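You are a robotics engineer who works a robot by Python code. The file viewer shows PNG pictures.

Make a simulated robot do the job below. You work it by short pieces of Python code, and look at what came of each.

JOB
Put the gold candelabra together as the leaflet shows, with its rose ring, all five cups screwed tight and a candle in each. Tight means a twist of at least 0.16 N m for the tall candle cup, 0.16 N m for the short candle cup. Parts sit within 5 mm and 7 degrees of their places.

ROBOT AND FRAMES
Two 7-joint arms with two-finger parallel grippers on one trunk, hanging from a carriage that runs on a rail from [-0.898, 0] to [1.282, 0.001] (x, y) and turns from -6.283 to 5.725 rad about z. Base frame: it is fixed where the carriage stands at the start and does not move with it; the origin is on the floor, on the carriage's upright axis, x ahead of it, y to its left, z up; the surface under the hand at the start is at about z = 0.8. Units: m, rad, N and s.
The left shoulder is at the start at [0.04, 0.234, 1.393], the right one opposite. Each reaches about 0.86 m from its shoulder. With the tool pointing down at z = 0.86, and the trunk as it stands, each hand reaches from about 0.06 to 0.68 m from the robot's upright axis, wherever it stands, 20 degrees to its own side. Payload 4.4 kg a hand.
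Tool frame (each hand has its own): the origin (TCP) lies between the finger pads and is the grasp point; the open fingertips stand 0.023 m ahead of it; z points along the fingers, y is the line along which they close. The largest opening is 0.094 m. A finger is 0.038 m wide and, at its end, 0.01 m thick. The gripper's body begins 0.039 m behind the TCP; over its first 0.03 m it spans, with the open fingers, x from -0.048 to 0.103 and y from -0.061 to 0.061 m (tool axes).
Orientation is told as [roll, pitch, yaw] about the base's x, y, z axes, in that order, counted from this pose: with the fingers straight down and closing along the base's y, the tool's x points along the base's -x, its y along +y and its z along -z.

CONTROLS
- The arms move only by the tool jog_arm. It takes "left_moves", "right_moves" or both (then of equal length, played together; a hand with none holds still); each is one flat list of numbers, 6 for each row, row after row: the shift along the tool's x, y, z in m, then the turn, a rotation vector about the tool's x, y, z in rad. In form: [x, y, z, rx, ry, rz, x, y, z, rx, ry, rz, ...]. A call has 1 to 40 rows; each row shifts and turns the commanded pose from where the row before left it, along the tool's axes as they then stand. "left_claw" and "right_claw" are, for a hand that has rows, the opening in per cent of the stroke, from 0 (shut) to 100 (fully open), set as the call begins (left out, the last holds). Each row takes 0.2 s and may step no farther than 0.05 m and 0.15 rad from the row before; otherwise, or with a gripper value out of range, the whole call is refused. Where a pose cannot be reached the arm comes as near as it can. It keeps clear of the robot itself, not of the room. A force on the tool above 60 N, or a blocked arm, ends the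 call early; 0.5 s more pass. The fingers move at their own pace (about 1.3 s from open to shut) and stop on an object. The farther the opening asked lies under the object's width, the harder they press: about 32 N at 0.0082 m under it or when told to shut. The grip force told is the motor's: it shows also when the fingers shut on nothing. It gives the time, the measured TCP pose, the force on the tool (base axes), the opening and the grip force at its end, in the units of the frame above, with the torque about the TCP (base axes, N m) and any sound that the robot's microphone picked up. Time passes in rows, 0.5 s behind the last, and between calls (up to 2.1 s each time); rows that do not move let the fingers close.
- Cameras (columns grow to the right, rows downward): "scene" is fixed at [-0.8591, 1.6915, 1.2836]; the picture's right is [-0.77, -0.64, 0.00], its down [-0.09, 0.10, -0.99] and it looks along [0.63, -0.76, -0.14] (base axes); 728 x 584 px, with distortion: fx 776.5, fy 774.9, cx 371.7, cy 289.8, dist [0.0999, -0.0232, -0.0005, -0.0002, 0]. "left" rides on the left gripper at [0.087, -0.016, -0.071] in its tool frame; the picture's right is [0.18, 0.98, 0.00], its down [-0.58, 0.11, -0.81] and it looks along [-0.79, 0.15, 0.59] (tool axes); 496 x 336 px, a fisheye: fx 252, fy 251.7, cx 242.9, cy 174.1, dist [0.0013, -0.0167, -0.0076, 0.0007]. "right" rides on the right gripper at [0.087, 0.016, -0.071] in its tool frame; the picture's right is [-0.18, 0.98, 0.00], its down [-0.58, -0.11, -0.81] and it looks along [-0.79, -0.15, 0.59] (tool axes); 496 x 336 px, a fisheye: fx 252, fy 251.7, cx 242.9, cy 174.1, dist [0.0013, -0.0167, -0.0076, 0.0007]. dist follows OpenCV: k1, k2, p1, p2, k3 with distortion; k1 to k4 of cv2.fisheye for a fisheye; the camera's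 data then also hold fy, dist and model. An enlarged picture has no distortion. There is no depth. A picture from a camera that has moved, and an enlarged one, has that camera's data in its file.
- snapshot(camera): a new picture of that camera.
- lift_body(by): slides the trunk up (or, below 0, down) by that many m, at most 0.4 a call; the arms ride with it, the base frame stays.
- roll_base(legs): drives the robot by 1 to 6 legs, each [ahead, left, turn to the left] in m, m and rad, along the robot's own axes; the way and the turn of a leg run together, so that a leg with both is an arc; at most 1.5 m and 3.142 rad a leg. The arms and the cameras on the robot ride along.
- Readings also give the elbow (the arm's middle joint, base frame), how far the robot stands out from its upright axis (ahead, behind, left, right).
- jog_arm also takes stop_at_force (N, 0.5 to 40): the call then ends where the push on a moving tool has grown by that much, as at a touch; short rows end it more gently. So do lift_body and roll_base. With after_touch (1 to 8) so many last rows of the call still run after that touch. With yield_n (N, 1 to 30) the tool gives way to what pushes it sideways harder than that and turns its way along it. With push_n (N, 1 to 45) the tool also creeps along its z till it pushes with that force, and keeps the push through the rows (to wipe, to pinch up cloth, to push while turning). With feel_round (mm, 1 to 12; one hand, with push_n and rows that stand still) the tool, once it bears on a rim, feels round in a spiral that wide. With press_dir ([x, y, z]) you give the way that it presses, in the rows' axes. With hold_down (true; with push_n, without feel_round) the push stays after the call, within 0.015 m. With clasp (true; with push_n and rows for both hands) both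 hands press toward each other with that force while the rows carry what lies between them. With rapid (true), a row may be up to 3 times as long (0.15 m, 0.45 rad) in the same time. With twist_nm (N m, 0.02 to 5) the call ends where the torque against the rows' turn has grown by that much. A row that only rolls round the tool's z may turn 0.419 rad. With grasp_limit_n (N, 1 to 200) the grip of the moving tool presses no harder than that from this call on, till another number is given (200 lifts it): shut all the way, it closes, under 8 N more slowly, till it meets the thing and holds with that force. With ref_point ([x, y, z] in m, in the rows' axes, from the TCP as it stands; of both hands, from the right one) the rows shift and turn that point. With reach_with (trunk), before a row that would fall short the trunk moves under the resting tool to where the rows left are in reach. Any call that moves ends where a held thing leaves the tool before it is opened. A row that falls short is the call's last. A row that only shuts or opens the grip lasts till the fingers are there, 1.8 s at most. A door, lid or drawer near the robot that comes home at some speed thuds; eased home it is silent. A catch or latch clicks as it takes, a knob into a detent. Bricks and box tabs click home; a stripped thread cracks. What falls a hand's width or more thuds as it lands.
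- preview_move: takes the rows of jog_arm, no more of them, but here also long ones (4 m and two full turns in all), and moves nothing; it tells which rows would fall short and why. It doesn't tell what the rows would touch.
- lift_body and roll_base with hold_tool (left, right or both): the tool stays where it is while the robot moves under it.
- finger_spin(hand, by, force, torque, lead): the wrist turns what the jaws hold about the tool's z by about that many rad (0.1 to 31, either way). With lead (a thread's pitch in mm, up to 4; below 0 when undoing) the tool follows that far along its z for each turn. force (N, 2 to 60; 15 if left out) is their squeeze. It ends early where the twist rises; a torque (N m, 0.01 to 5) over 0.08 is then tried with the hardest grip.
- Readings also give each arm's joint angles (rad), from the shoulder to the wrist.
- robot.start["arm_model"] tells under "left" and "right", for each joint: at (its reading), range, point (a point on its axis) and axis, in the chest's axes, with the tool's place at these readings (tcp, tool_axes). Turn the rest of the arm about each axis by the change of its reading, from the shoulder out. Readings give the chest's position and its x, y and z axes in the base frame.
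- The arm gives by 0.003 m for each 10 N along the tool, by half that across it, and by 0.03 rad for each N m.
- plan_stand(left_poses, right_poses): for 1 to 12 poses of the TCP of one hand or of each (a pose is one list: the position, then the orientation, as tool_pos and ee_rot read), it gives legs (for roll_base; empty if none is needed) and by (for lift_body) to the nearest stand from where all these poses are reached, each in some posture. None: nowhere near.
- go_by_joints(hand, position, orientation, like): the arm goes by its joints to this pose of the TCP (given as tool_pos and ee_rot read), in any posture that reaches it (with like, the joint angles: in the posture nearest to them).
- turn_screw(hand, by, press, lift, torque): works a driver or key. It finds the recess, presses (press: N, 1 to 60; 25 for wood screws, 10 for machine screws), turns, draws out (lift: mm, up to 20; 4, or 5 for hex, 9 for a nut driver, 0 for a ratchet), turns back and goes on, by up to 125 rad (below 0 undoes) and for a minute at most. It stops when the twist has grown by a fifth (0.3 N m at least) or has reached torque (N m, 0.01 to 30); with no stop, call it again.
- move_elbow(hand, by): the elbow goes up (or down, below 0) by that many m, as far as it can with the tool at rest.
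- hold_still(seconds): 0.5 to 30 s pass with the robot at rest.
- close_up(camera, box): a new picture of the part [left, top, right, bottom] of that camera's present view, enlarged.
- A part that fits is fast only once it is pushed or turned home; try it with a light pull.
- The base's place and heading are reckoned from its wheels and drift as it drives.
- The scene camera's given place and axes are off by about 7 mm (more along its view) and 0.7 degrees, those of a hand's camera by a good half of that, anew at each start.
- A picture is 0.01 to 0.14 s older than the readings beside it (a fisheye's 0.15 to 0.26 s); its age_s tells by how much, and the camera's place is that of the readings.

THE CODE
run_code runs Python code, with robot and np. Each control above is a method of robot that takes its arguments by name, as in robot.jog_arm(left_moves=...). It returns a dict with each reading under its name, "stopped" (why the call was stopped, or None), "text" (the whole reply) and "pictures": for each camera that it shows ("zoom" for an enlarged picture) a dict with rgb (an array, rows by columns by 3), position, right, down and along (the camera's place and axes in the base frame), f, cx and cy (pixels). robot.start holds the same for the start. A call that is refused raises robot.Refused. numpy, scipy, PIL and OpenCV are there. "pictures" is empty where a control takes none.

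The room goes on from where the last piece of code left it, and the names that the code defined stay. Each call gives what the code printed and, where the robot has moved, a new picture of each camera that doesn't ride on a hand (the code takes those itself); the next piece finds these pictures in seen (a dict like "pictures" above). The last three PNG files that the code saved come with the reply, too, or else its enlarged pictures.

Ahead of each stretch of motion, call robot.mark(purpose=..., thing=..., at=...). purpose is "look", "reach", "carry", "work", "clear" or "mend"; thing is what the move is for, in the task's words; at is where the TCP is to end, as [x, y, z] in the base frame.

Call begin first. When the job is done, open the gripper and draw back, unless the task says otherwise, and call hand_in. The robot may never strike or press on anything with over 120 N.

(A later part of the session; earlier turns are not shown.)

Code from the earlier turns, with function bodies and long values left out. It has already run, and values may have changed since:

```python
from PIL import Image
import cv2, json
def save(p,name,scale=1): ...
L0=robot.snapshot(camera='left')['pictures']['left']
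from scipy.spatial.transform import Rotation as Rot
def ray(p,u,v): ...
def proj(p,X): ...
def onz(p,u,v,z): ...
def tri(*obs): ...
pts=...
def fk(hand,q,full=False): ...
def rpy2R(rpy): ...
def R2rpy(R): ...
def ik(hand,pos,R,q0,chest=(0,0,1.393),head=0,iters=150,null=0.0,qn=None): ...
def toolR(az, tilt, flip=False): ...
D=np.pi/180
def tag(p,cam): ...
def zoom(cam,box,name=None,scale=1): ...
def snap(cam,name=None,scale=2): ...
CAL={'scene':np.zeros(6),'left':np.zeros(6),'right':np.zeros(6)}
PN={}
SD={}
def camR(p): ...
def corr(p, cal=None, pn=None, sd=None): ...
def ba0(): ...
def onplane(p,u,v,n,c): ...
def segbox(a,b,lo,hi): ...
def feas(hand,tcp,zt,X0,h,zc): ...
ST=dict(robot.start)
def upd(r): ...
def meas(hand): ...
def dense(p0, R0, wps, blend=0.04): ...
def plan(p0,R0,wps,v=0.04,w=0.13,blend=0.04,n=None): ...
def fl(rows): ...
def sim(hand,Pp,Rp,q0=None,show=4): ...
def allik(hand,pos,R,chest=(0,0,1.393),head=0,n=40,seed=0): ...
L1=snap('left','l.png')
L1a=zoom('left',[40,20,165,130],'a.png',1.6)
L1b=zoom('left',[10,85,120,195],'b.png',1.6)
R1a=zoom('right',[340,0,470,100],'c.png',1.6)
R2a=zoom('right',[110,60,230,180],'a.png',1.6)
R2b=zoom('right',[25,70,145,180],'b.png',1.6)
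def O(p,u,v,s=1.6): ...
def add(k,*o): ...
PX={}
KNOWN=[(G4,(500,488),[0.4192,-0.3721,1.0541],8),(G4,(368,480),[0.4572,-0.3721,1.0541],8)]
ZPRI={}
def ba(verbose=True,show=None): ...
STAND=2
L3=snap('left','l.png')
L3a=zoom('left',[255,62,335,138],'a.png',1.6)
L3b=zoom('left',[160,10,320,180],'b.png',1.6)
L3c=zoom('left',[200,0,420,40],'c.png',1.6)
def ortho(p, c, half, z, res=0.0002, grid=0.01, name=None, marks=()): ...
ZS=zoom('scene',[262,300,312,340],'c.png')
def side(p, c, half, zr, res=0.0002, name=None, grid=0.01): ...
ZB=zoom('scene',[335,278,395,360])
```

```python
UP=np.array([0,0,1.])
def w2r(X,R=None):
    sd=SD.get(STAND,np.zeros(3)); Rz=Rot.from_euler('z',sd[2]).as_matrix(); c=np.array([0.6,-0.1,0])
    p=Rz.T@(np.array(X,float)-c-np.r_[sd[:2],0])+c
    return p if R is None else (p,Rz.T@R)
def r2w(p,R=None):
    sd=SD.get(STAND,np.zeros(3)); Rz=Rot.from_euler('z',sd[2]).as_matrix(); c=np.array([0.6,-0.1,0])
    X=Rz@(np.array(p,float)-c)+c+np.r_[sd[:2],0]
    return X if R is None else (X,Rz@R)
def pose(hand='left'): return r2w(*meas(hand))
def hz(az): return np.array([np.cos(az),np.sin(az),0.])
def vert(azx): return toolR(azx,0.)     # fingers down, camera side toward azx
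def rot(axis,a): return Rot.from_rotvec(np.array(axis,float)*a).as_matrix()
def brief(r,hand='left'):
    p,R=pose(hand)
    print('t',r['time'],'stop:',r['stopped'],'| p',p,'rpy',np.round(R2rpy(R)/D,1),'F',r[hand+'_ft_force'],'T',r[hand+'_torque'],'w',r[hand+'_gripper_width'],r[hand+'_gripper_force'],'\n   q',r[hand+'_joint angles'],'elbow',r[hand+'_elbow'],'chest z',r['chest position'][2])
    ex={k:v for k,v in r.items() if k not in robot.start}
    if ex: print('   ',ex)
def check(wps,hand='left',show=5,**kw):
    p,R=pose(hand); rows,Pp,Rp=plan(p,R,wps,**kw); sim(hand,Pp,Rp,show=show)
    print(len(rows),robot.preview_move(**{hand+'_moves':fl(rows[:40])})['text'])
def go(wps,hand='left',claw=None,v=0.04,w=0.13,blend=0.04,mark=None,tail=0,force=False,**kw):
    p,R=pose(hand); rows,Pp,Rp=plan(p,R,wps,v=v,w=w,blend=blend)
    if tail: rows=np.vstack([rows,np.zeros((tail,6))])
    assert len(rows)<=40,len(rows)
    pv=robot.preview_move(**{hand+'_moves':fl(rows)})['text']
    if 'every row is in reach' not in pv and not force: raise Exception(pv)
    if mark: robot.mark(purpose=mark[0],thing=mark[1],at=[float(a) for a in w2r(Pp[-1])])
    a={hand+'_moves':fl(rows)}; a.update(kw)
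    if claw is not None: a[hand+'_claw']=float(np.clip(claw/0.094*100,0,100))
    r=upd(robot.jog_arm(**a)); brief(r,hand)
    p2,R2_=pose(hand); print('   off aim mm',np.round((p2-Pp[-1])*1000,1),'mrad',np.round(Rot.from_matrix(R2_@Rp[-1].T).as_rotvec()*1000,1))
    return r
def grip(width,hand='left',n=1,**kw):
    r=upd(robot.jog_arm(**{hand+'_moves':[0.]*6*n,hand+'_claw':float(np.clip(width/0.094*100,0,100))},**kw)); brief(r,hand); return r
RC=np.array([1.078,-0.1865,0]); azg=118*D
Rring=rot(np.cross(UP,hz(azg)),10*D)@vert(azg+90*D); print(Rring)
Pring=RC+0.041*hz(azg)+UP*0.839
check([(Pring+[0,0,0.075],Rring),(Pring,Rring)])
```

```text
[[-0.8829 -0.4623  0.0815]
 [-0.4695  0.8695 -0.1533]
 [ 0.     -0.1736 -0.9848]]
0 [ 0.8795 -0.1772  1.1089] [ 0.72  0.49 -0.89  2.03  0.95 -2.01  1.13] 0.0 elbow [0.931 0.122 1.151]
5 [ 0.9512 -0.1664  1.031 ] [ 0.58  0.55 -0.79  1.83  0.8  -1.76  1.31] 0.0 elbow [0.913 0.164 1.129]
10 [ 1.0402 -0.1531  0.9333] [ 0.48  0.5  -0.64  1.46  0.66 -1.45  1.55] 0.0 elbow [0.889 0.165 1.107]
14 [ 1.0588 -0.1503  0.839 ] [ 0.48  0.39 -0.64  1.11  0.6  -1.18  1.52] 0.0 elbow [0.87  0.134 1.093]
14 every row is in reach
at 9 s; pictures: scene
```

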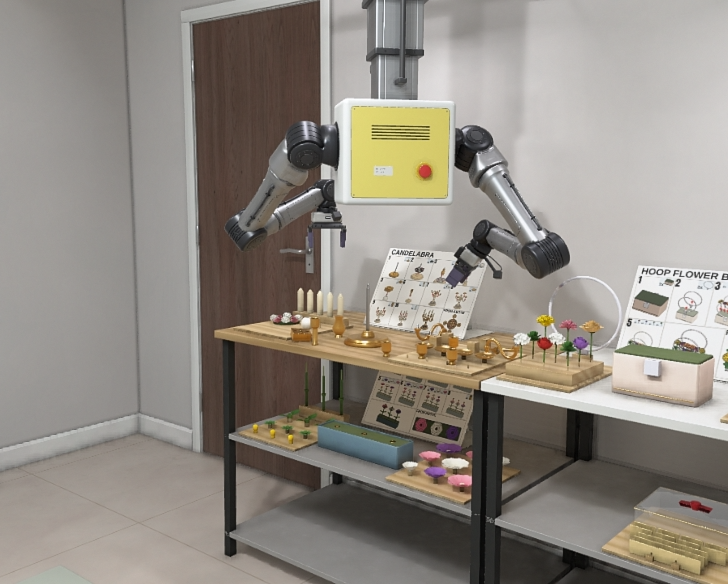

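```python
go([(Pring-0.05*Rring[:,2],Rring)],claw=0.048,mark=('reach','rose ring'))
L4=snap('left','l.png')
L4a=zoom('left',[120,0,330,200],'a.png',1.6)
S4=zoom('scene',[255,270,330,335],'b.png')
```

```text
t 11.7 stop: None | p [ 1.0523 -0.1431  0.8886] rpy [-10.   -0.2  28. ] F [0.3, -0.1, 0.4] T [-0.05, 0.02, -0.01] w 0.048 0.0 
   q [0.532, 0.541, -0.803, 1.328, 0.724, -1.253, 1.688] elbow [0.9022, 0.1715, 1.1183] chest z 1.393
    {"left joints allow a turn about the tool's z of": [5.061, -2.094]}
   off aim mm [-2.4 -0.4  0.4] mrad [ 1.9 -2.4  0.4]
at 12 s; pictures: scene, l.png, a.png, b.png
```

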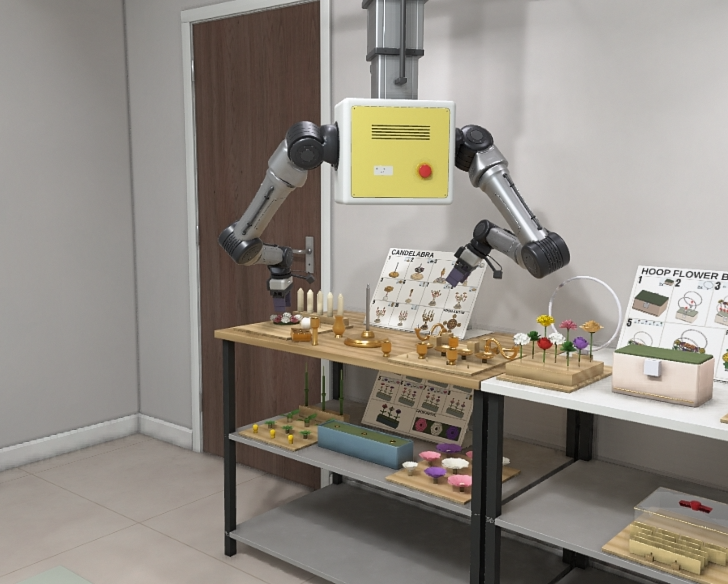

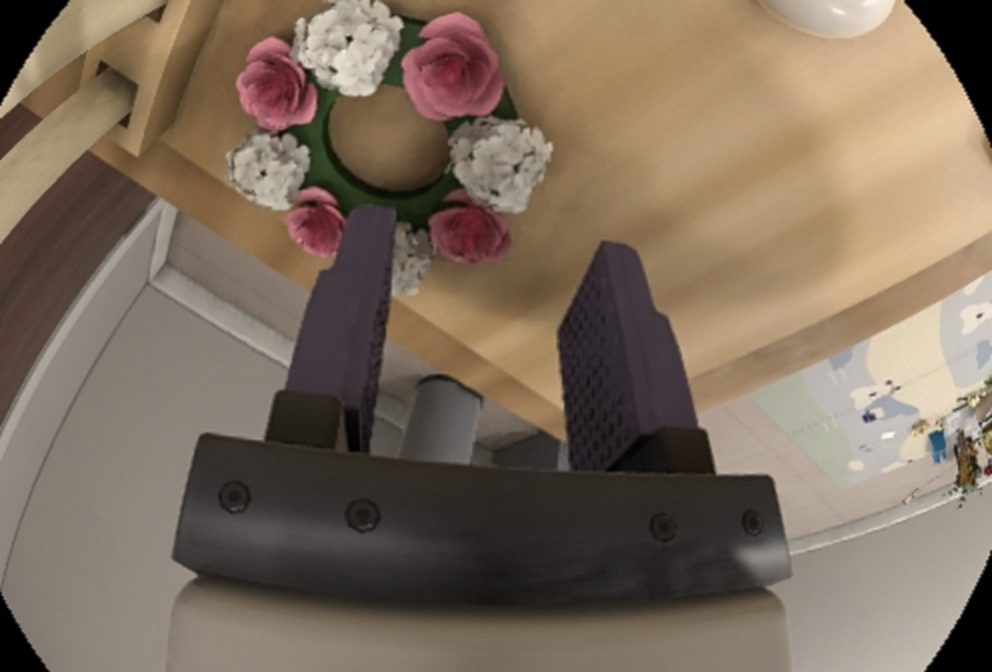

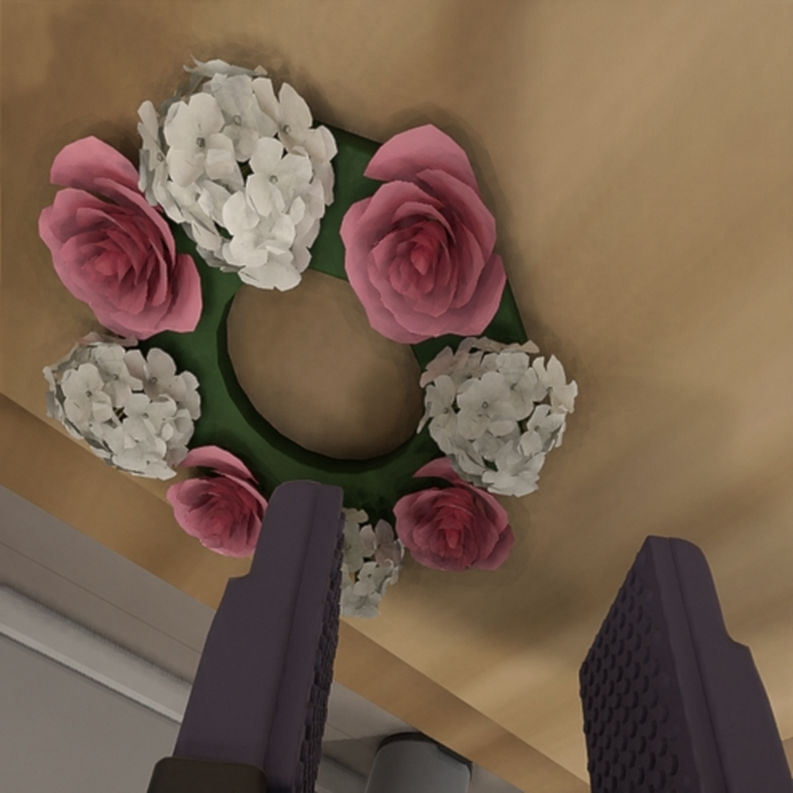

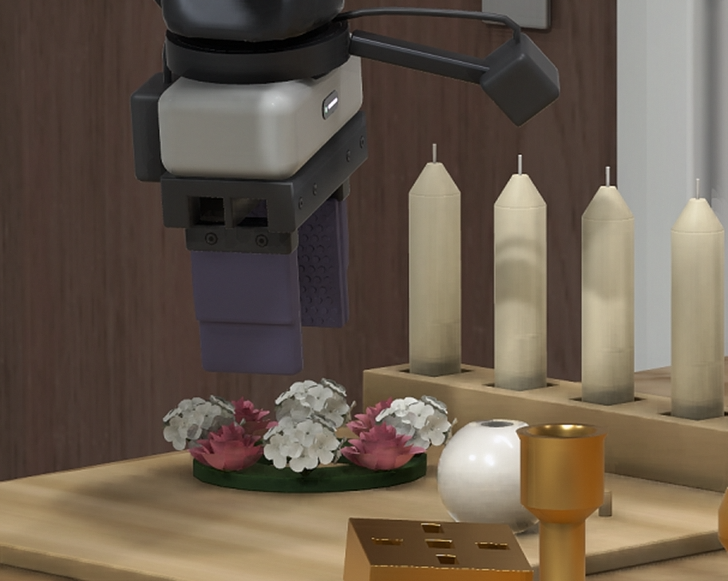

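```python
s=robot.snapshot(camera='left'); print(s['text']); print([k for k in s])
for P_,(pp,rr) in ((L4,meas('left')),(L3,(np.array([0.8797,-0.1774,1.1089]),rpy2R([0.001,0.001,-0.69]))),(L1,(np.array([0.7023,0.1258,1.1095]),rpy2R([0.002,-0.001,0.001]))),(L0,(np.array([0.4329,0.1261,1.1093]),rpy2R([0.002,-0.001,0.0])))):
    print(rr.T@(P_['position']-pp), (rr.T@camR(P_)).T.ravel())
p,R=fk('left',ST['left_joint angles']); Rc=np.array(ST['chest axes']).T
print(Rc@p+ST['chest position'],R2rpy(Rc@R),ST['left_tool_pos'],ST['left_ee_rot'])
F4a=zoom('left',[265,110,365,245],'a.png',1.6); F4b=zoom('left',[125,95,225,235],'b.png',1.6)
```

```text
taken
['stopped', 'text', 'taken', 'pictures']
[ 0.0858 -0.0173 -0.0711] [ 0.1829  0.9831  0.     -0.5812  0.1081 -0.8065 -0.7929  0.1475  0.5912]
[ 0.0861 -0.0175 -0.0708] [ 0.1849  0.9828 -0.0002 -0.5808  0.109  -0.8067 -0.7928  0.1493  0.5909]
[ 0.0868 -0.0158 -0.0709] [ 0.1835  0.983   0.0015 -0.5811  0.1097 -0.8064 -0.7929  0.1471  0.5913]
[ 0.0891 -0.0171 -0.0707] [ 0.1843  0.9829  0.0012 -0.5822  0.1101 -0.8056 -0.7919  0.1478  0.5925]
[ 1.0524 -0.1414  0.8876] [-0.1733 -0.0038  0.4911] [1.0524, -0.1428, 0.8886] [-0.174, -0.003, 0.492]
at 12 s; pictures: a.png, b.png
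```

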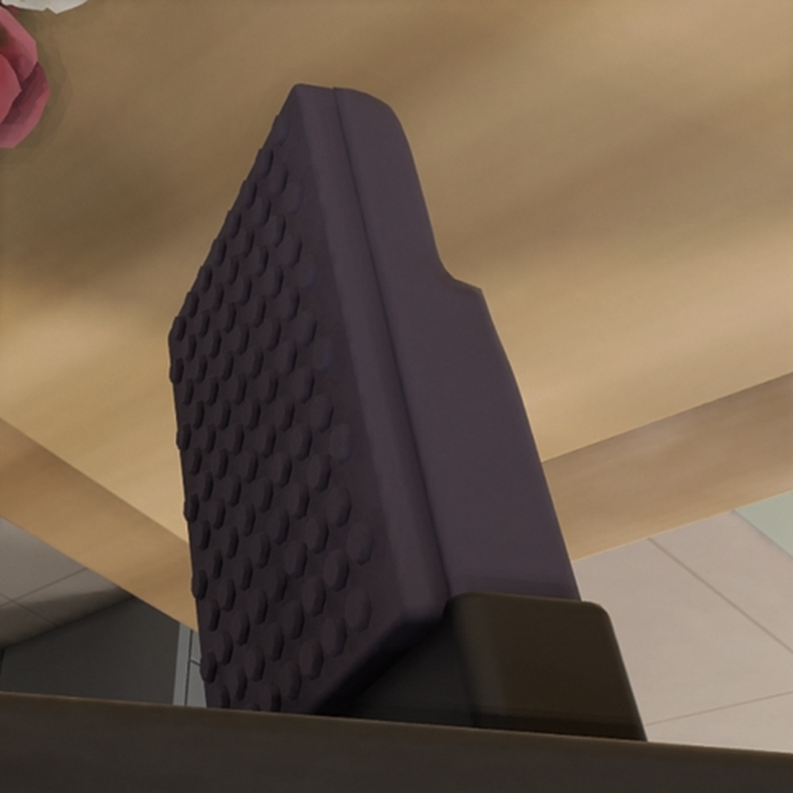

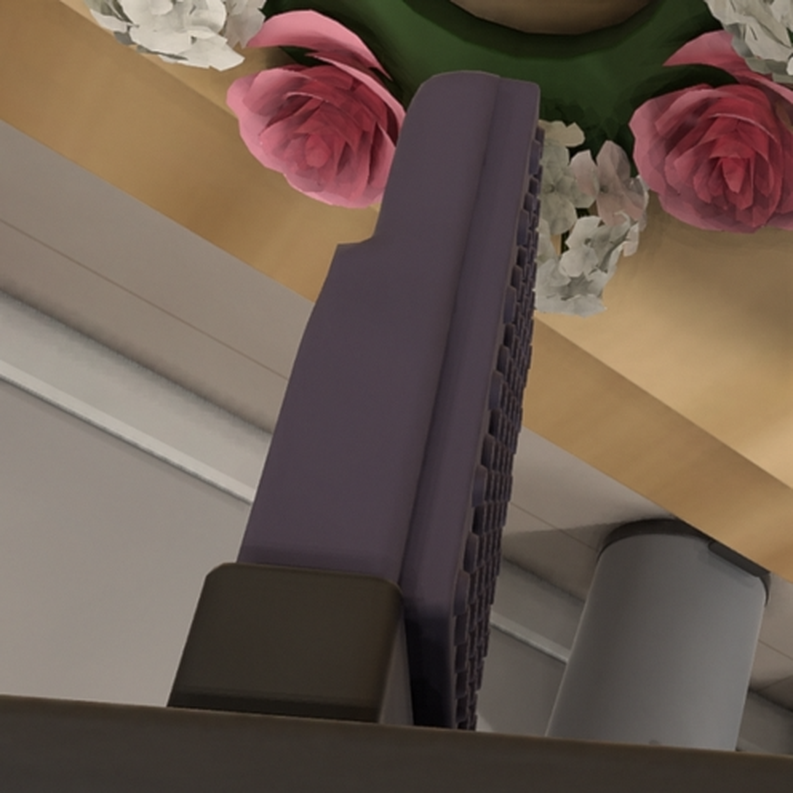

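```python
MOUNT={}
for h_,s_ in (('left',1),('right',-1)):
    rt=np.array([0.1837*s_,0.9830,0]); al=np.array([-0.7926,0.1481*s_,0.5915]); rt/=np.linalg.norm(rt); al-=rt*(rt@al); al/=np.linalg.norm(al)
    MOUNT[h_]=(np.array([0.087,-0.0162*s_,-0.0709]),np.stack([rt,np.cross(al,rt),al],1))
def intool(p,cal=None):
    t,R=MOUNT[p['cam']]; q=dict(p); q.update(position=t,right=R[:,0],down=R[:,1],along=R[:,2])
    return corr(q,cal,np.zeros(6),np.zeros(3))
def tool_of(p):
    # tool pose (world) that goes with a picture
    q=corr(p,np.zeros(6)); t,R=MOUNT[p['cam']]; Rt=camR(q)@R.T
    return q['position']-Rt@t,Rt
def planeview(q,o,e1,e2,r1,r2,res,name=None,grid=0.005,gain=1.0,lines=()):
    a=np.arange(r1[0],r1[1],res)+res/2; b=np.arange(r2[0],r2[1],res)+res/2
    A,B=np.meshgrid(a,b); P=np.array(o)+A.ravel()[:,None]*np.array(e1)+B.ravel()[:,None]*np.array(e2)
    uv=proj(q,P).astype(np.float32).reshape(len(b),len(a),2)
    im=np.clip(cv2.remap(q['rgb'],uv[...,0],uv[...,1],cv2.INTER_CUBIC).astype(float)*gain,0,255).astype(np.uint8)
    if grid:
        for g in np.arange(np.ceil(a[0]/grid),a[-1]/grid):
            u=int(round((g*grid-a[0])/res)); cv2.putText(im,'%d'%round(g*grid*1000),(u-8,12),0,0.35,(0,255,255),1)
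            for g2 in np.arange(np.ceil(b[0]/grid),b[-1]/grid): cv2.circle(im,(u,int(round((g2*grid-b[0])/res))),1,(0,255,255),-1)
        for g in np.arange(np.ceil(b[0]/grid),b[-1]/grid): cv2.putText(im,'%d'%round(g*grid*1000),(2,int(round((g*grid-b[0])/res))+4),0,0.35,(0,255,255),1)
    for (a0,b0,a1,b1) in lines: cv2.line(im,(int((a0-a[0])/res*16),int((b0-b[0])/res*16)),(int((a1-a[0])/res*16),int((b1-b[0])/res*16)),(255,60,60),1,cv2.LINE_AA,4)
    if name: Image.fromarray(im).save(name)
    return im
planeview(intool(F4a),(0,0.024,0),(1,0,0),(0,0,1),(-.028,.028),(-.04,.03),0.0001,'a.png',gain=2.5,lines=[(-.019,.023,.019,.023),(-.019,-.03,-.019,.023),(.019,-.03,.019,.023)])
i1=planeview(intool(F4b),(0.019,0,0),(0,1,0),(0,0,1),(-.045,-.015),(-.04,.03),0.0001,gain=2)
i2=planeview(intool(F4a),(0.019,0,0),(0,1,0),(0,0,1),(.015,.045),(-.04,.03),0.0001,gain=2)
Image.fromarray(np.hstack([i1,i2])).save('b.png')
ortho(L4a,RC,0.065,0.814,name='c.png',marks=[(RC[0],RC[1],0.023)])
```

```text
at 12 s; pictures: a.png, b.png, c.png
```

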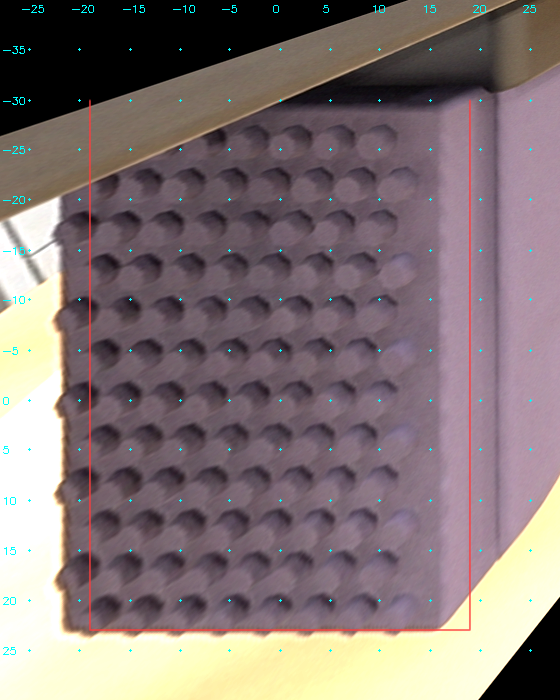

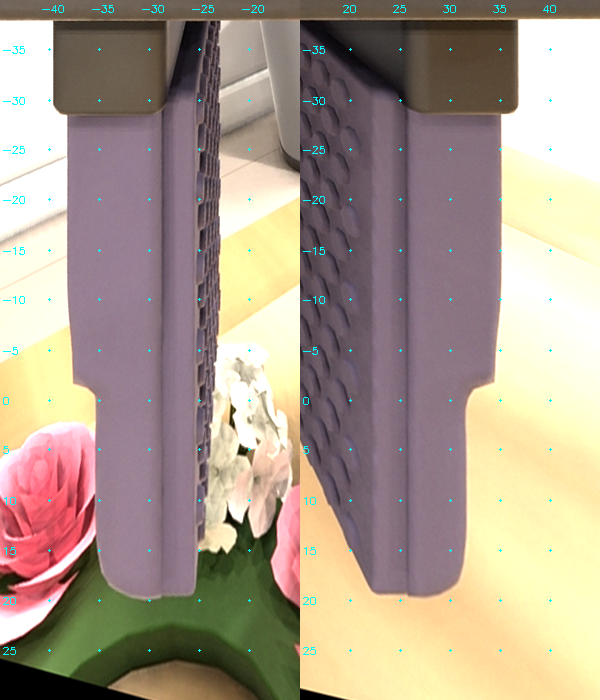

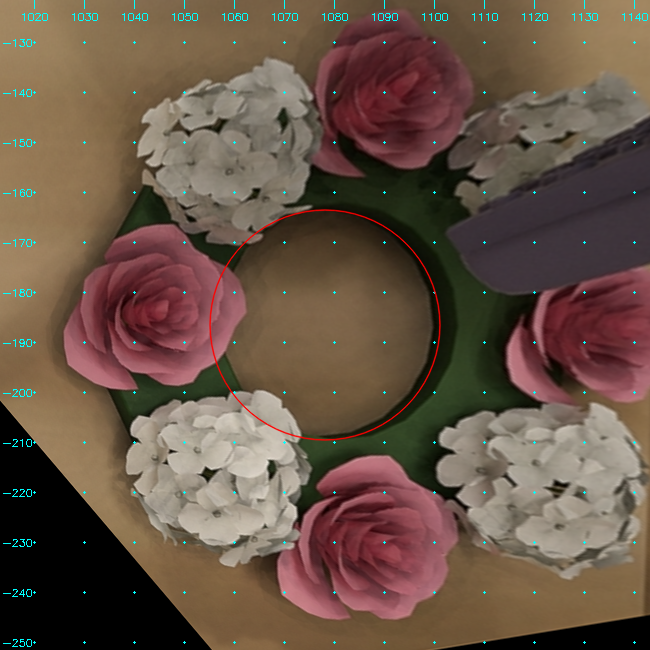

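```python
TP={'seam':(np.array([0.0185,0.0035,0.0225]),np.array([.0004,.002,.0005])),'step':(np.array([0.018,0.013,0.0]),np.array([.001,.003,.003])),'far':(np.array([-0.0187,0.0008,0.0227]),np.array([.0004,.0004,.0004]))}
TOBS=[(O(F4a,335,88),'seam',1,.048),(O(F4b,500,76),'seam',-1,.048),(O(F4a,481,289),'step',1,.048),(O(F4b,337,245),'step',-1,.048),(O(F4a,168,338),'far',1,.048),
      (O(R2a,156,387),'seam',-1,.0942),(O(R2a,394,656),'far',-1,.0942),(O(R2b,580,553),'step',-1,.0942),(O(L1a,574,712),'step',-1,.0941),(O(L1b,729,421),'step',-1,.0941),(O(L1a,701,610),'seam',-1,.0941)]
TPX={k:v[0].copy() for k,v in TP.items()}
def ba(verbose=True,show=None,skip=()):
    names=[k for k in pts if k not in skip and (len({o[0]['pose'] for o in pts[k]})>1 or k in ZPRI)]
    obs=[(i,o) for i,k in enumerate(names) for o in pts[k]]
    poses=sorted({o[0]['pose'] for _,o in obs if o[0]['cam']!='scene'},key=str); stands=sorted({o[0]['stand'] for _,o in obs if o[0]['stand']>0})
    pics={}
    for j,(i,o) in enumerate(obs): e=pics.setdefault(id(o[0]),[o[0],[],[],[]]); e[1].append(i); e[2].append(o[1:3]); e[3].append(j)
    X0=np.array([PX[k] if k in PX else (onz(corr(pts[k][0][0]),*pts[k][0][1:3],ZPRI[k][0]) if k in ZPRI else tri(*[(corr(o[0]),o[1],o[2]) for o in pts[k]])[0]) for k in names])
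    tn=list(TP); a=18; b=a+6*len(poses); t0=b+3*len(stands); c=t0+3*len(tn); ci={'scene':0,'left':6,'right':12}; pi={k:a+6*i for i,k in enumerate(poses)}; si={k:b+3*i for i,k in enumerate(stands)}
    x0=np.r_[CAL['scene'],CAL['left'],CAL['right'],np.ravel([PN.get(k,np.zeros(6)) for k in poses]),np.ravel([SD.get(k,np.zeros(3)) for k in stands]),np.ravel([TPX[k] for k in tn]),X0.ravel()]
    sig=np.r_[[.004,.004,.008,.007,.007,.007],([.003]*3+[.005]*3)*2,([.0006]*3+[.001]*3)*len(poses),[.006,.003,.015]*len(stands),np.ravel([TP[k][1] for k in tn])]
    mu=np.r_[np.zeros(t0),np.ravel([TP[k][0] for k in tn])]
    zi=[(names.index(k),)+tuple(v) for k,v in ZPRI.items() if k in names]
    def rpic(x,e):
        p,ii,uv,jj=e; X=x[c:].reshape(-1,3)
        q=corr(p,x[ci[p['cam']]:][:6],x[pi[p['pose']]:][:6] if p['pose'] in pi else np.zeros(6),x[si[p['stand']]:][:3] if p['stand'] in si else np.zeros(3))
        return (np.atleast_2d(proj(q,X[ii]))-np.array(uv))/(1.5 if p['cam']=='scene' else 0.8)
    def rrest(x):
        X=x[c:].reshape(-1,3)
        k=[(proj(corr(p,x[:6]),np.array(Xk))-uv)/s for p,uv,Xk,s in KNOWN]
        for (p,u,v),nm,sg,w in TOBS:
            f=x[t0+3*tn.index(nm):][:3]; k.append((proj(intool(p,x[ci[p['cam']]:][:6]),np.array([f[0],sg*(w/2+f[1]),f[2]]))-[u,v])/1.2)
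        return np.r_[np.ravel(k),[(X[i,2]-z0)/s for i,z0,s in zi]]
    x=x0.copy(); no=2*len(obs); h=1e-6
    for it in range(10):
        rr=rrest(x); r=np.r_[np.zeros(no),rr,(x[:c]-mu)/sig]; J=np.zeros((len(r),len(x))); J[no+len(rr):,:c]=np.diag(1/sig)
        for e in pics.values():
            p,ii,uv,jj=e; r0=rpic(x,e); rows=(2*np.array(jj)[:,None]+[0,1]); r[rows]=r0
            cols=list(range(ci[p['cam']],ci[p['cam']]+6))+(list(range(pi[p['pose']],pi[p['pose']]+6)) if p['pose'] in pi else [])+(list(range(si[p['stand']],si[p['stand']]+3)) if p['stand'] in si else [])
            for j in cols:
                d=x.copy(); d[j]+=h; J[rows,j]=(rpic(d,e)-r0)/h
            for k in range(3):
                d=x.copy(); d[c+k::3]+=h; J[rows,(c+3*np.array(ii)+k)[:,None]]=(rpic(d,e)-r0)/h
        for j in list(range(18))+list(range(t0,c))+[c+3*i+2 for i,_,_ in zi]:
            d=x.copy(); d[j]+=h; J[no:no+len(rr),j]=(rrest(d)-rr)/h
        w=np.ones(len(r)); w[:no]=1/np.sqrt(1+(r[:no]/2.5)**2)
        Jw=J*w[:,None]; H=Jw.T@Jw; dx=-np.linalg.solve(H,Jw.T@(r*w)); x+=dx
        if np.abs(dx).max()<2e-5: break
    sd=np.sqrt(np.diag(np.linalg.inv(H)))
    for k,i in ci.items(): CAL[k]=x[i:i+6].copy()
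    for k,i in pi.items(): PN[k]=x[i:i+6].copy()
    for k,i in si.items(): SD[k]=x[i:i+3].copy()
    for i,k in enumerate(tn): TPX[k]=x[t0+3*i:][:3].copy()
    for k,Xk in zip(names,x[c:].reshape(-1,3)): PX[k]=Xk.copy()
    if verbose:
        for k,i in ci.items(): print(k,np.round(x[i:i+6]*1000,1),'+-',np.round(sd[i:i+6]*1000,1))
        print('stands',{k:np.round(SD[k]*1000,1) for k in stands},'pose noise rms',np.round(np.sqrt((x[a:b].reshape(-1,6)**2).mean(0))*1000,2))
        print('tool pts',{k:np.round(v*1000,1) for k,v in TPX.items()},'res',np.round(np.sqrt((rr[4:4+2*len(TOBS)]**2).mean()),2))
        e_=np.linalg.norm(r[:no].reshape(-1,2),axis=1); print('rms',np.sqrt((e_**2).mean()).round(2),'bad',[(names[i],o[0]['cam'],round(o[1]),float(round(e,1))) for (i,o),e in zip(obs,e_) if e>3.5][:20])
    for j,k in enumerate(names):
        if (show is None and verbose and not k.startswith('_')) or (show and k in show): print(k,PX[k],np.round(sd[c+3*j:c+3*j+3]*1000,1))
NA=[0]
def automatch(p1,p2,c,half,z,res=0.0002,maxd=0.012,nmax=25,q=0.75):
    ims=[cv2.cvtColor(ortho(p,c,half,z,res,grid=0),cv2.COLOR_RGB2GRAY) for p in (p1,p2)]
    k=cv2.goodFeaturesToTrack(ims[0],80,0.03,12,mask=cv2.erode((ims[0]>0).astype(np.uint8),np.ones((35,35),np.uint8)),blockSize=7)
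    out=[]; m=int(maxd/res); b=10; n=ims[0].shape[0]
    for (u,v) in ([] if k is None else k[:,0].astype(int)):
        if min(u,v)<b or max(u,v)>=n-b: continue
        T=ims[0][v-b:v+b+1,u-b:u+b+1]; u0,v0=max(u-b-m,0),max(v-b-m,0); S=ims[1][v0:v+b+m+1,u0:u+b+m+1]
        R=cv2.matchTemplate(S,T,cv2.TM_CCOEFF_NORMED); j,i=np.unravel_index(R.argmax(),R.shape)
        if R[j,i]<q or min(i,j)<1 or j>=R.shape[0]-1 or i>=R.shape[1]-1: continue
        R2=R.copy(); R2[max(j-5,0):j+6,max(i-5,0):i+6]=-1
        if R2.max()>R[j,i]-0.08: continue
        di=.5*(R[j,i-1]-R[j,i+1])/(R[j,i-1]-2*R[j,i]+R[j,i+1]); dj=.5*(R[j-1,i]-R[j+1,i])/(R[j-1,i]-2*R[j,i]+R[j+1,i])
        W=lambda uu,vv: np.array([c[0]-half+(uu+.5)*res,c[1]+half-(vv+.5)*res,z])
        o1=(p1,)+tuple(proj(corr(p1),W(u,v))); o2=(p2,)+tuple(proj(corr(p2),W(u0+i+b+di,v0+j+b+dj)))
        X,e=tri((corr(p1),)+o1[1:],(corr(p2),)+o2[1:])
        if e.max()<0.002: out.append((R[j,i],o1,o2,X,e[0]))
    out.sort(key=lambda a:-a[0])
    for s,o1,o2,X,e in out[:nmax]: NA[0]+=1; pts['_%d'%NA[0]]=[o1,o2]
    print('matched',len(out),np.round([o[3][2] for o in out[:nmax]],3),np.round([o[4]*1000 for o in out[:nmax]],1))
automatch(L3a,L4a,RC,0.065,0.832,res=0.00025)
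add('roseW',O(L3a,290,314),O(L4a,421,260),(ZS,478,254)); add('roseN',O(L3a,572,402),O(L4a,452,541),(ZS,232,252)); add('roseS',O(L3a,157,553),O(L4a,108,262)); add('roseE',O(L3a,418,621),O(L4a,218,520))
ba(show=['rod','vase','ball','hubc','tall','roseW','roseN','roseS','roseE','trayA','trayc','rk1'])
ortho(L4a,RC,0.065,0.814,name='c.png',marks=[(RC[0],RC[1],0.023)])
planeview(intool(F4a),(0,0.0246,0),(1,0,0),(0,0,1),(-.028,.028),(-.04,.03),0.0001,'a.png',gain=2.5,lines=[(-.019,.023,.019,.023),(-.019,-.03,-.019,.023),(.019,-.03,.019,.023)])
print(tool_of(L4a)[0],pose()[0])
```

```text
matched 43 [0.829 0.839 0.818 0.834 0.832 0.832 0.829 0.851 0.851 0.85  0.824 0.821 0.83  0.827 0.841 0.823 0.835 0.844 0.849 0.842 0.816 0.852 0.83  0.851 0.848] [0.8 0.5 0.2 0.5 0.3 0.6 0.8 0.4 0.2 0.5 0.3 0.7 0.6 0.6 0.3 0.3 0.7 0.1 0.1 0.4 0.6 0.3 0.8 0.1 0. ]
scene [-0.3 -1.9 -6.4  2.9  1.3 -8.6] +- [3.  3.  3.6 1.2 1.3 1.5]
left [-1.  -5.3 -0.3 -0.8  5.6 -4.3] +- [0.2 0.4 0.6 1.6 1.4 1.1]
right [6.3 3.3 3.7 0.5 2.3 7.4] +- [0.5 0.4 0.6 1.7 1.9 1.3]
stands {1: array([-1.1, -0.1,  0.6]), 2: array([ 0.4,  0.9, -3.2])} pose noise rms [0.21 0.16 0.39 0.28 0.56 0.14]
tool pts {'seam': array([18.6,  3.9, 22.4]), 'step': array([18.3, 12.9,  1. ]), 'far': array([-18.7,   0.6,  22.7])} res 0.39
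rms 0.77 bad [('cup2', 'scene', 587, 4.0), ('rod', 'left', 273, 3.6)]
rod [ 0.668  -0.1351  0.9867] [0.9 0.8 0.6]
trayc [0.4578 0.0258 0.8073] [1.  1.  1.1]
vase [ 0.8033 -0.1527  0.8685] [1.1 0.9 0.7]
tall [ 0.7729 -0.009   0.8812] [1.  0.9 0.7]
hubc [ 0.8522 -0.0291  0.8288] [1.2 1.  0.8]
ball [ 0.9392 -0.1476  0.8477] [1.3 1.1 0.8]
rk1 [ 0.8888 -0.299   0.8317] [1.3 1.1 0.8]
trayA [ 0.8752 -0.3081  0.8062] [1.3 1.4 1.5]
roseW [ 1.036  -0.184   0.8315] [1.4 1.2 0.8]
roseN [ 1.079  -0.1442  0.8318] [1.5 1.2 0.8]
roseS [ 1.0752 -0.2263  0.8311] [ 9.6  3.5 12.2]
roseE [ 1.1245 -0.1872  0.8236] [2.5 1.3 2.2]
[ 1.0544 -0.1436  0.8893] [ 1.0526 -0.1434  0.8886]
at 12 s; pictures: c.png, a.png
```

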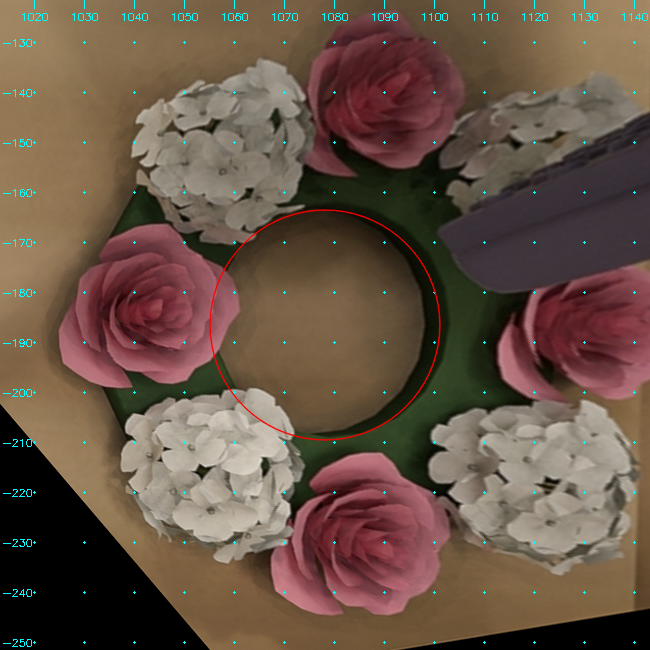

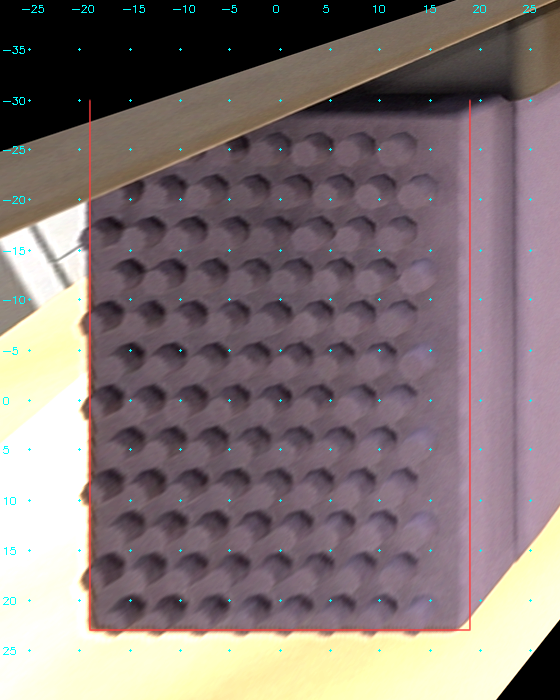

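```python
def pose(hand='left'): return tool_of(snap(hand))
RC=np.array([1.079,-0.186,0]); Pring=RC+0.041*hz(azg)+UP*0.8385
go([(Pring,Rring)],v=0.012,mark=('reach','rose ring'),stop_at_force=5)
L5=snap('left'); L5a=zoom('left',[100,50,370,260],'a.png',1.6)
S5=zoom('scene',[255,285,320,337],'b.png')
```

```text
t 14.3 stop: None | p [ 1.0608 -0.1503  0.8387] rpy [-10.2   0.3  27.8] F [0.4, -0.6, -0.2] T [0.03, -0.01, 0.01] w 0.048 0.1 
   q [0.541, 0.456, -0.808, 1.112, 0.717, -1.124, 1.593] elbow [0.8909, 0.1412, 1.1097] chest z 1.393
    {"left joints allow a turn about the tool's z of": [4.887, -2.269]}
   off aim mm [ 1.  -0.5  0.2] mrad [-5.8  2.9 -4.2]
at 14 s; pictures: scene, a.png, b.png
```

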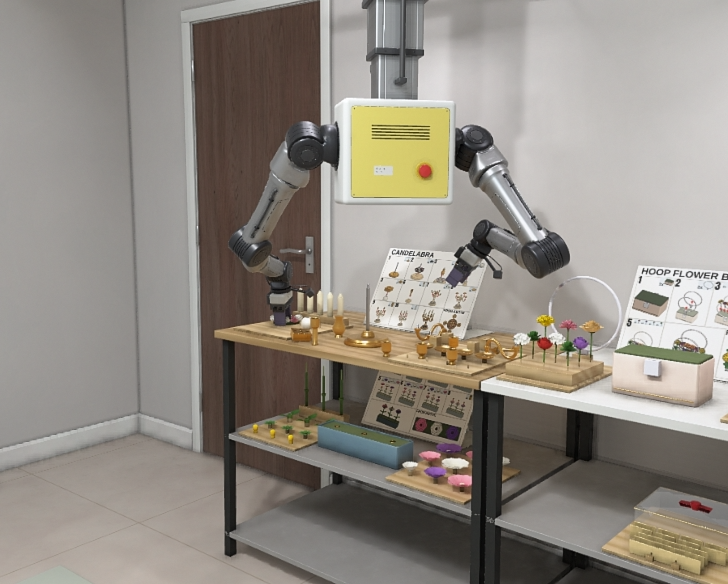

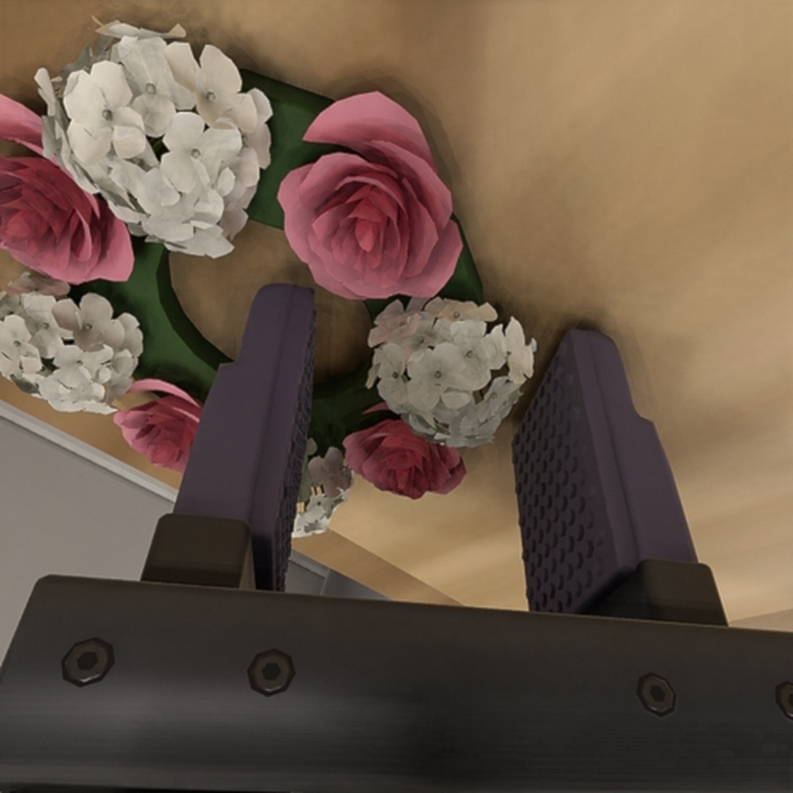

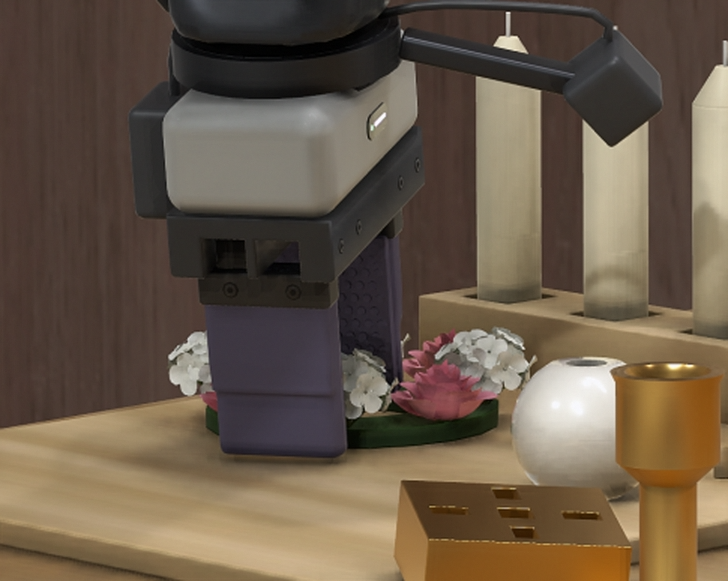

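```python
robot.mark(purpose='reach',thing='rose ring',at=[float(a) for a in w2r(Pring)])
grip(0,grasp_limit_n=20)
L6a=zoom('left',[100,50,370,260],'a.png',1.6)
S6=zoom('scene',[255,285,320,337],'b.png')
```

```text
t 15.6 stop: None | p [ 1.0606 -0.1507  0.8386] rpy [-10.2   0.3  27.8] F [-0.4, 0.2, 0.4] T [0.02, -0.03, 0.01] w 0.0343 18.3 
   q [0.541, 0.454, -0.808, 1.112, 0.717, -1.124, 1.593] elbow [0.8909, 0.1412, 1.1097] chest z 1.393
    {'left_mean force': [0.02, 0.14, 0.21], 'right_mean force': [-0.05, -0.04, -0.28], "left joints allow a turn about the tool's z of": [4.887, -2.269]}
at 16 s; pictures: scene, a.png, b.png
```

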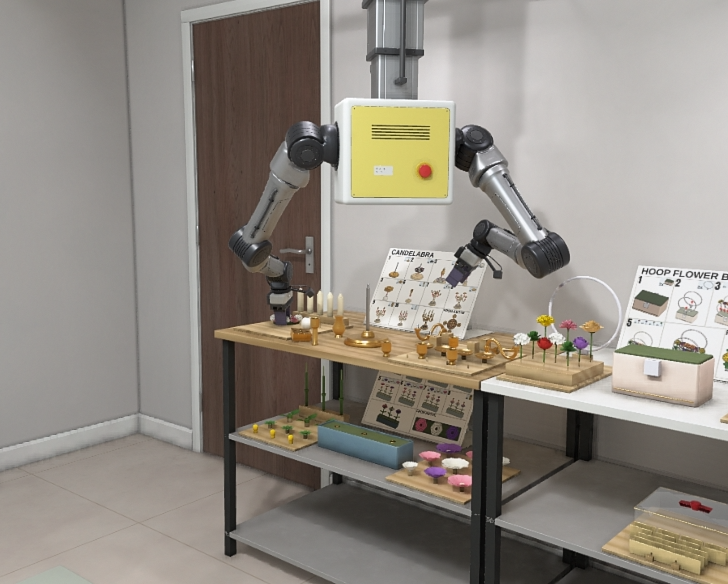

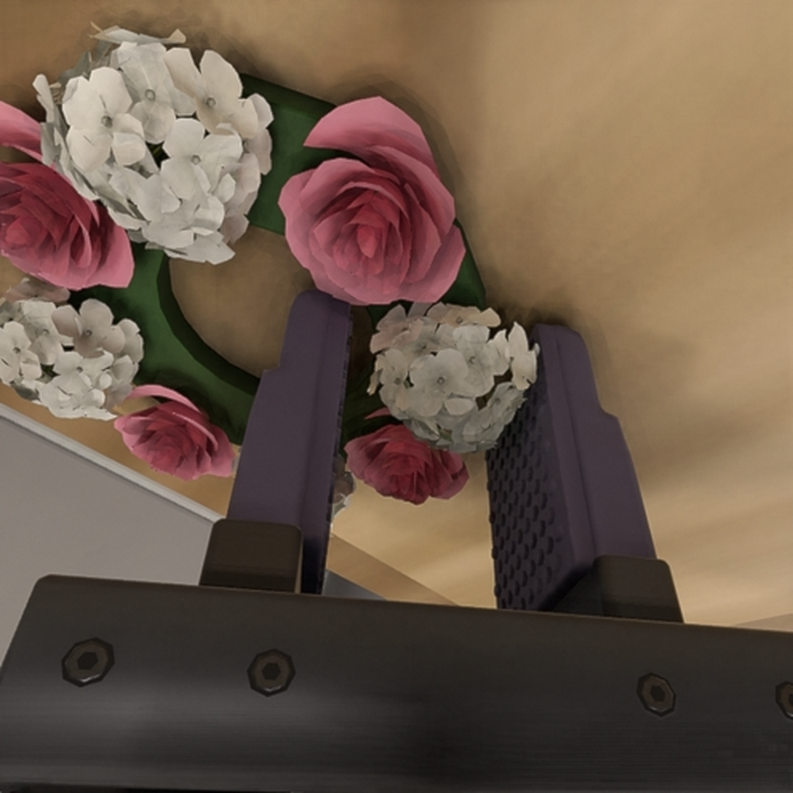

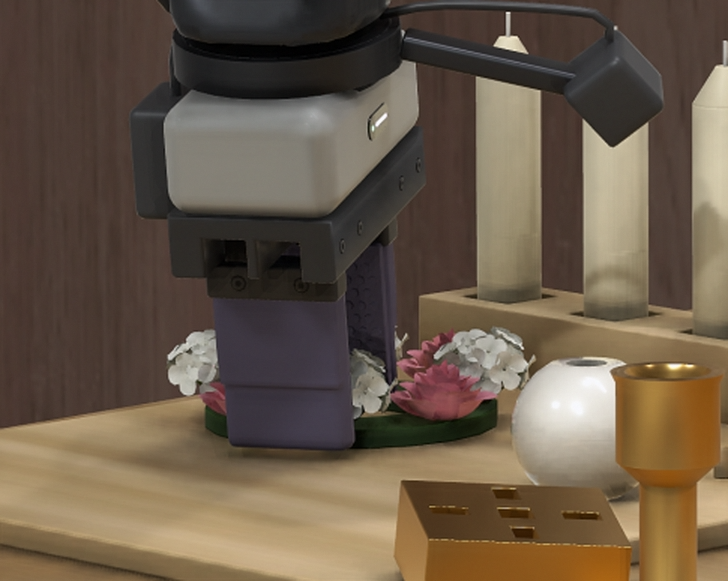

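```python
ortho(L6a,RC,0.05,0.8128,name='a.png',res=0.000125,marks=[(1.0803,-0.1853,0.023)])
pg,Rg=pose(); ringT=Rg.T@(np.array([1.0803,-0.1853,0.8068])-pg); ringN=Rg.T@UP; print(ringT,ringN)
ROD=PX['rod'].copy(); azp=116.5*D
Rrp=rot(np.cross(UP,hz(azp)),22*D)@vert(azp+90*D)
def ringpose(z,off): return np.r_[ROD[:2],z]+off*hz(azp)-Rrp@ringT
print(ringpose(1.005,0.008),ringpose(0.84,0.002))
check([(pg+[0,0.005,0.07],Rg),((0.86,-0.11,1.035),None),(ringpose(1.005,0.008),Rrp),(ringpose(0.84,0.008),Rrp)])
```

```text
[-0.0014 -0.0335  0.0383] [ 0.0055 -0.1773 -0.9841]
[ 0.6428 -0.0879  1.028 ] [ 0.6455 -0.0932  0.863 ]
0 [ 1.0606 -0.1507  0.8386] [ 0.55  0.45 -0.81  1.1   0.72 -1.12  1.58] 0.0 elbow [0.89  0.14  1.108]
5 [ 0.9825 -0.1318  0.9578] [ 0.44  0.64 -0.77  1.76  0.69 -1.42  1.9 ] 0.0 elbow [0.895 0.219 1.119]
10 [ 0.8071 -0.1046  1.0333] [ 0.27  0.63 -0.88  2.35  0.44 -1.71  2.27] 0.0 elbow [0.854 0.245 1.092]
15 [ 0.6428 -0.0879  0.9814] [ 0.05  0.47 -1.27  2.37 -0.11 -1.69  2.45] 0.0 elbow [0.758 0.248 1.046]
19 [ 0.6428 -0.0879  0.863 ] [ 0.02  0.49 -1.29  2.02 -0.17 -1.33  2.52] 0.0 elbow [0.751 0.262 1.048]
19 every row is in reach
at 16 s; pictures: scene, a.png
```

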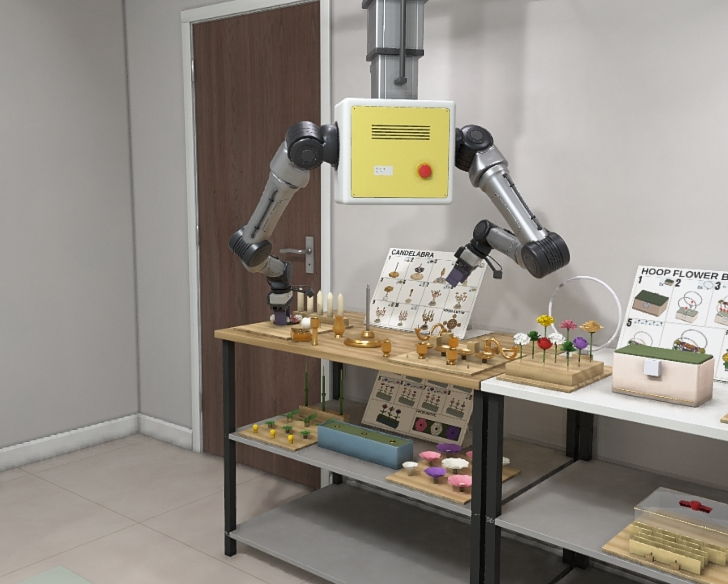

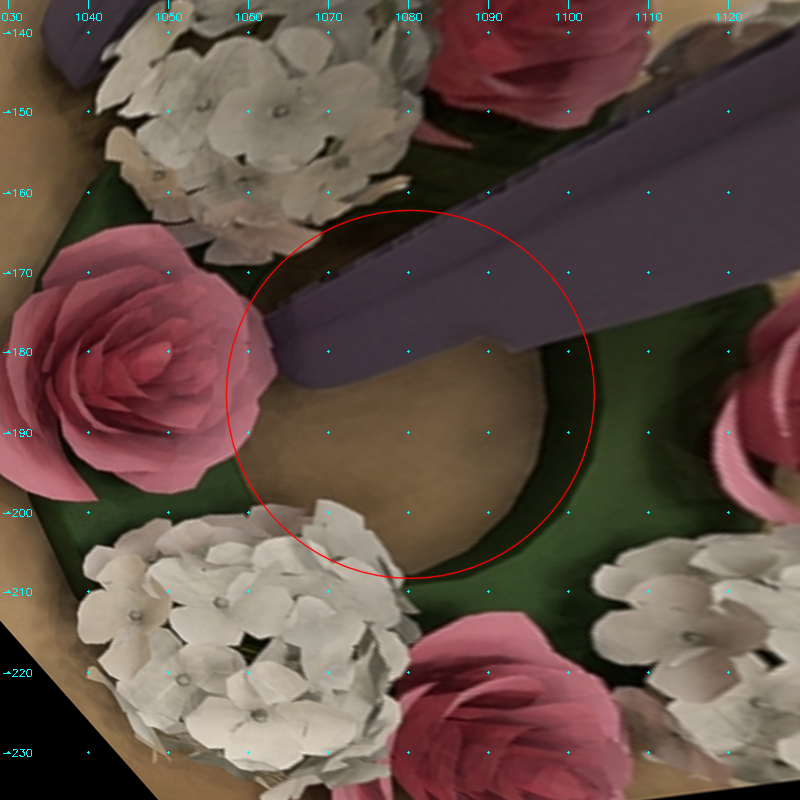

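```python
Rrp=rot(np.cross(UP,hz(azp)),20*D)@vert(azp+90*D)
go([(pg+[0,0.004,0.07],Rg),((0.86,-0.11,1.03),None),(ringpose(1.005,0.008),Rrp)],v=0.035,mark=('carry','rose ring'))
L7=snap('left','l.png'); L7a=zoom('left',[100,50,370,260],'a.png',1.6)
S7=zoom('scene',[330,235,420,307],'b.png')
```

```text
t 19.5 stop: None | p [ 0.6431 -0.0919  1.029 ] rpy [-19.8  -0.1  26.5] F [0.4, -0.5, 0.7] T [0.02, -0.01, -0.02] w 0.0341 19.0 
   q [0.113, 0.398, -1.26, 2.48, -0.04, -1.909, 2.44] elbow [0.7625, 0.2136, 1.0391] chest z 1.3914
    {"left joints allow a turn about the tool's z of": [6.283, -1.396]}
   off aim mm [-0.1 -3.3 -0.5] mrad [ 4.6  0.4 -0.3]
at 19 s; pictures: scene, l.png, a.png, b.png
```

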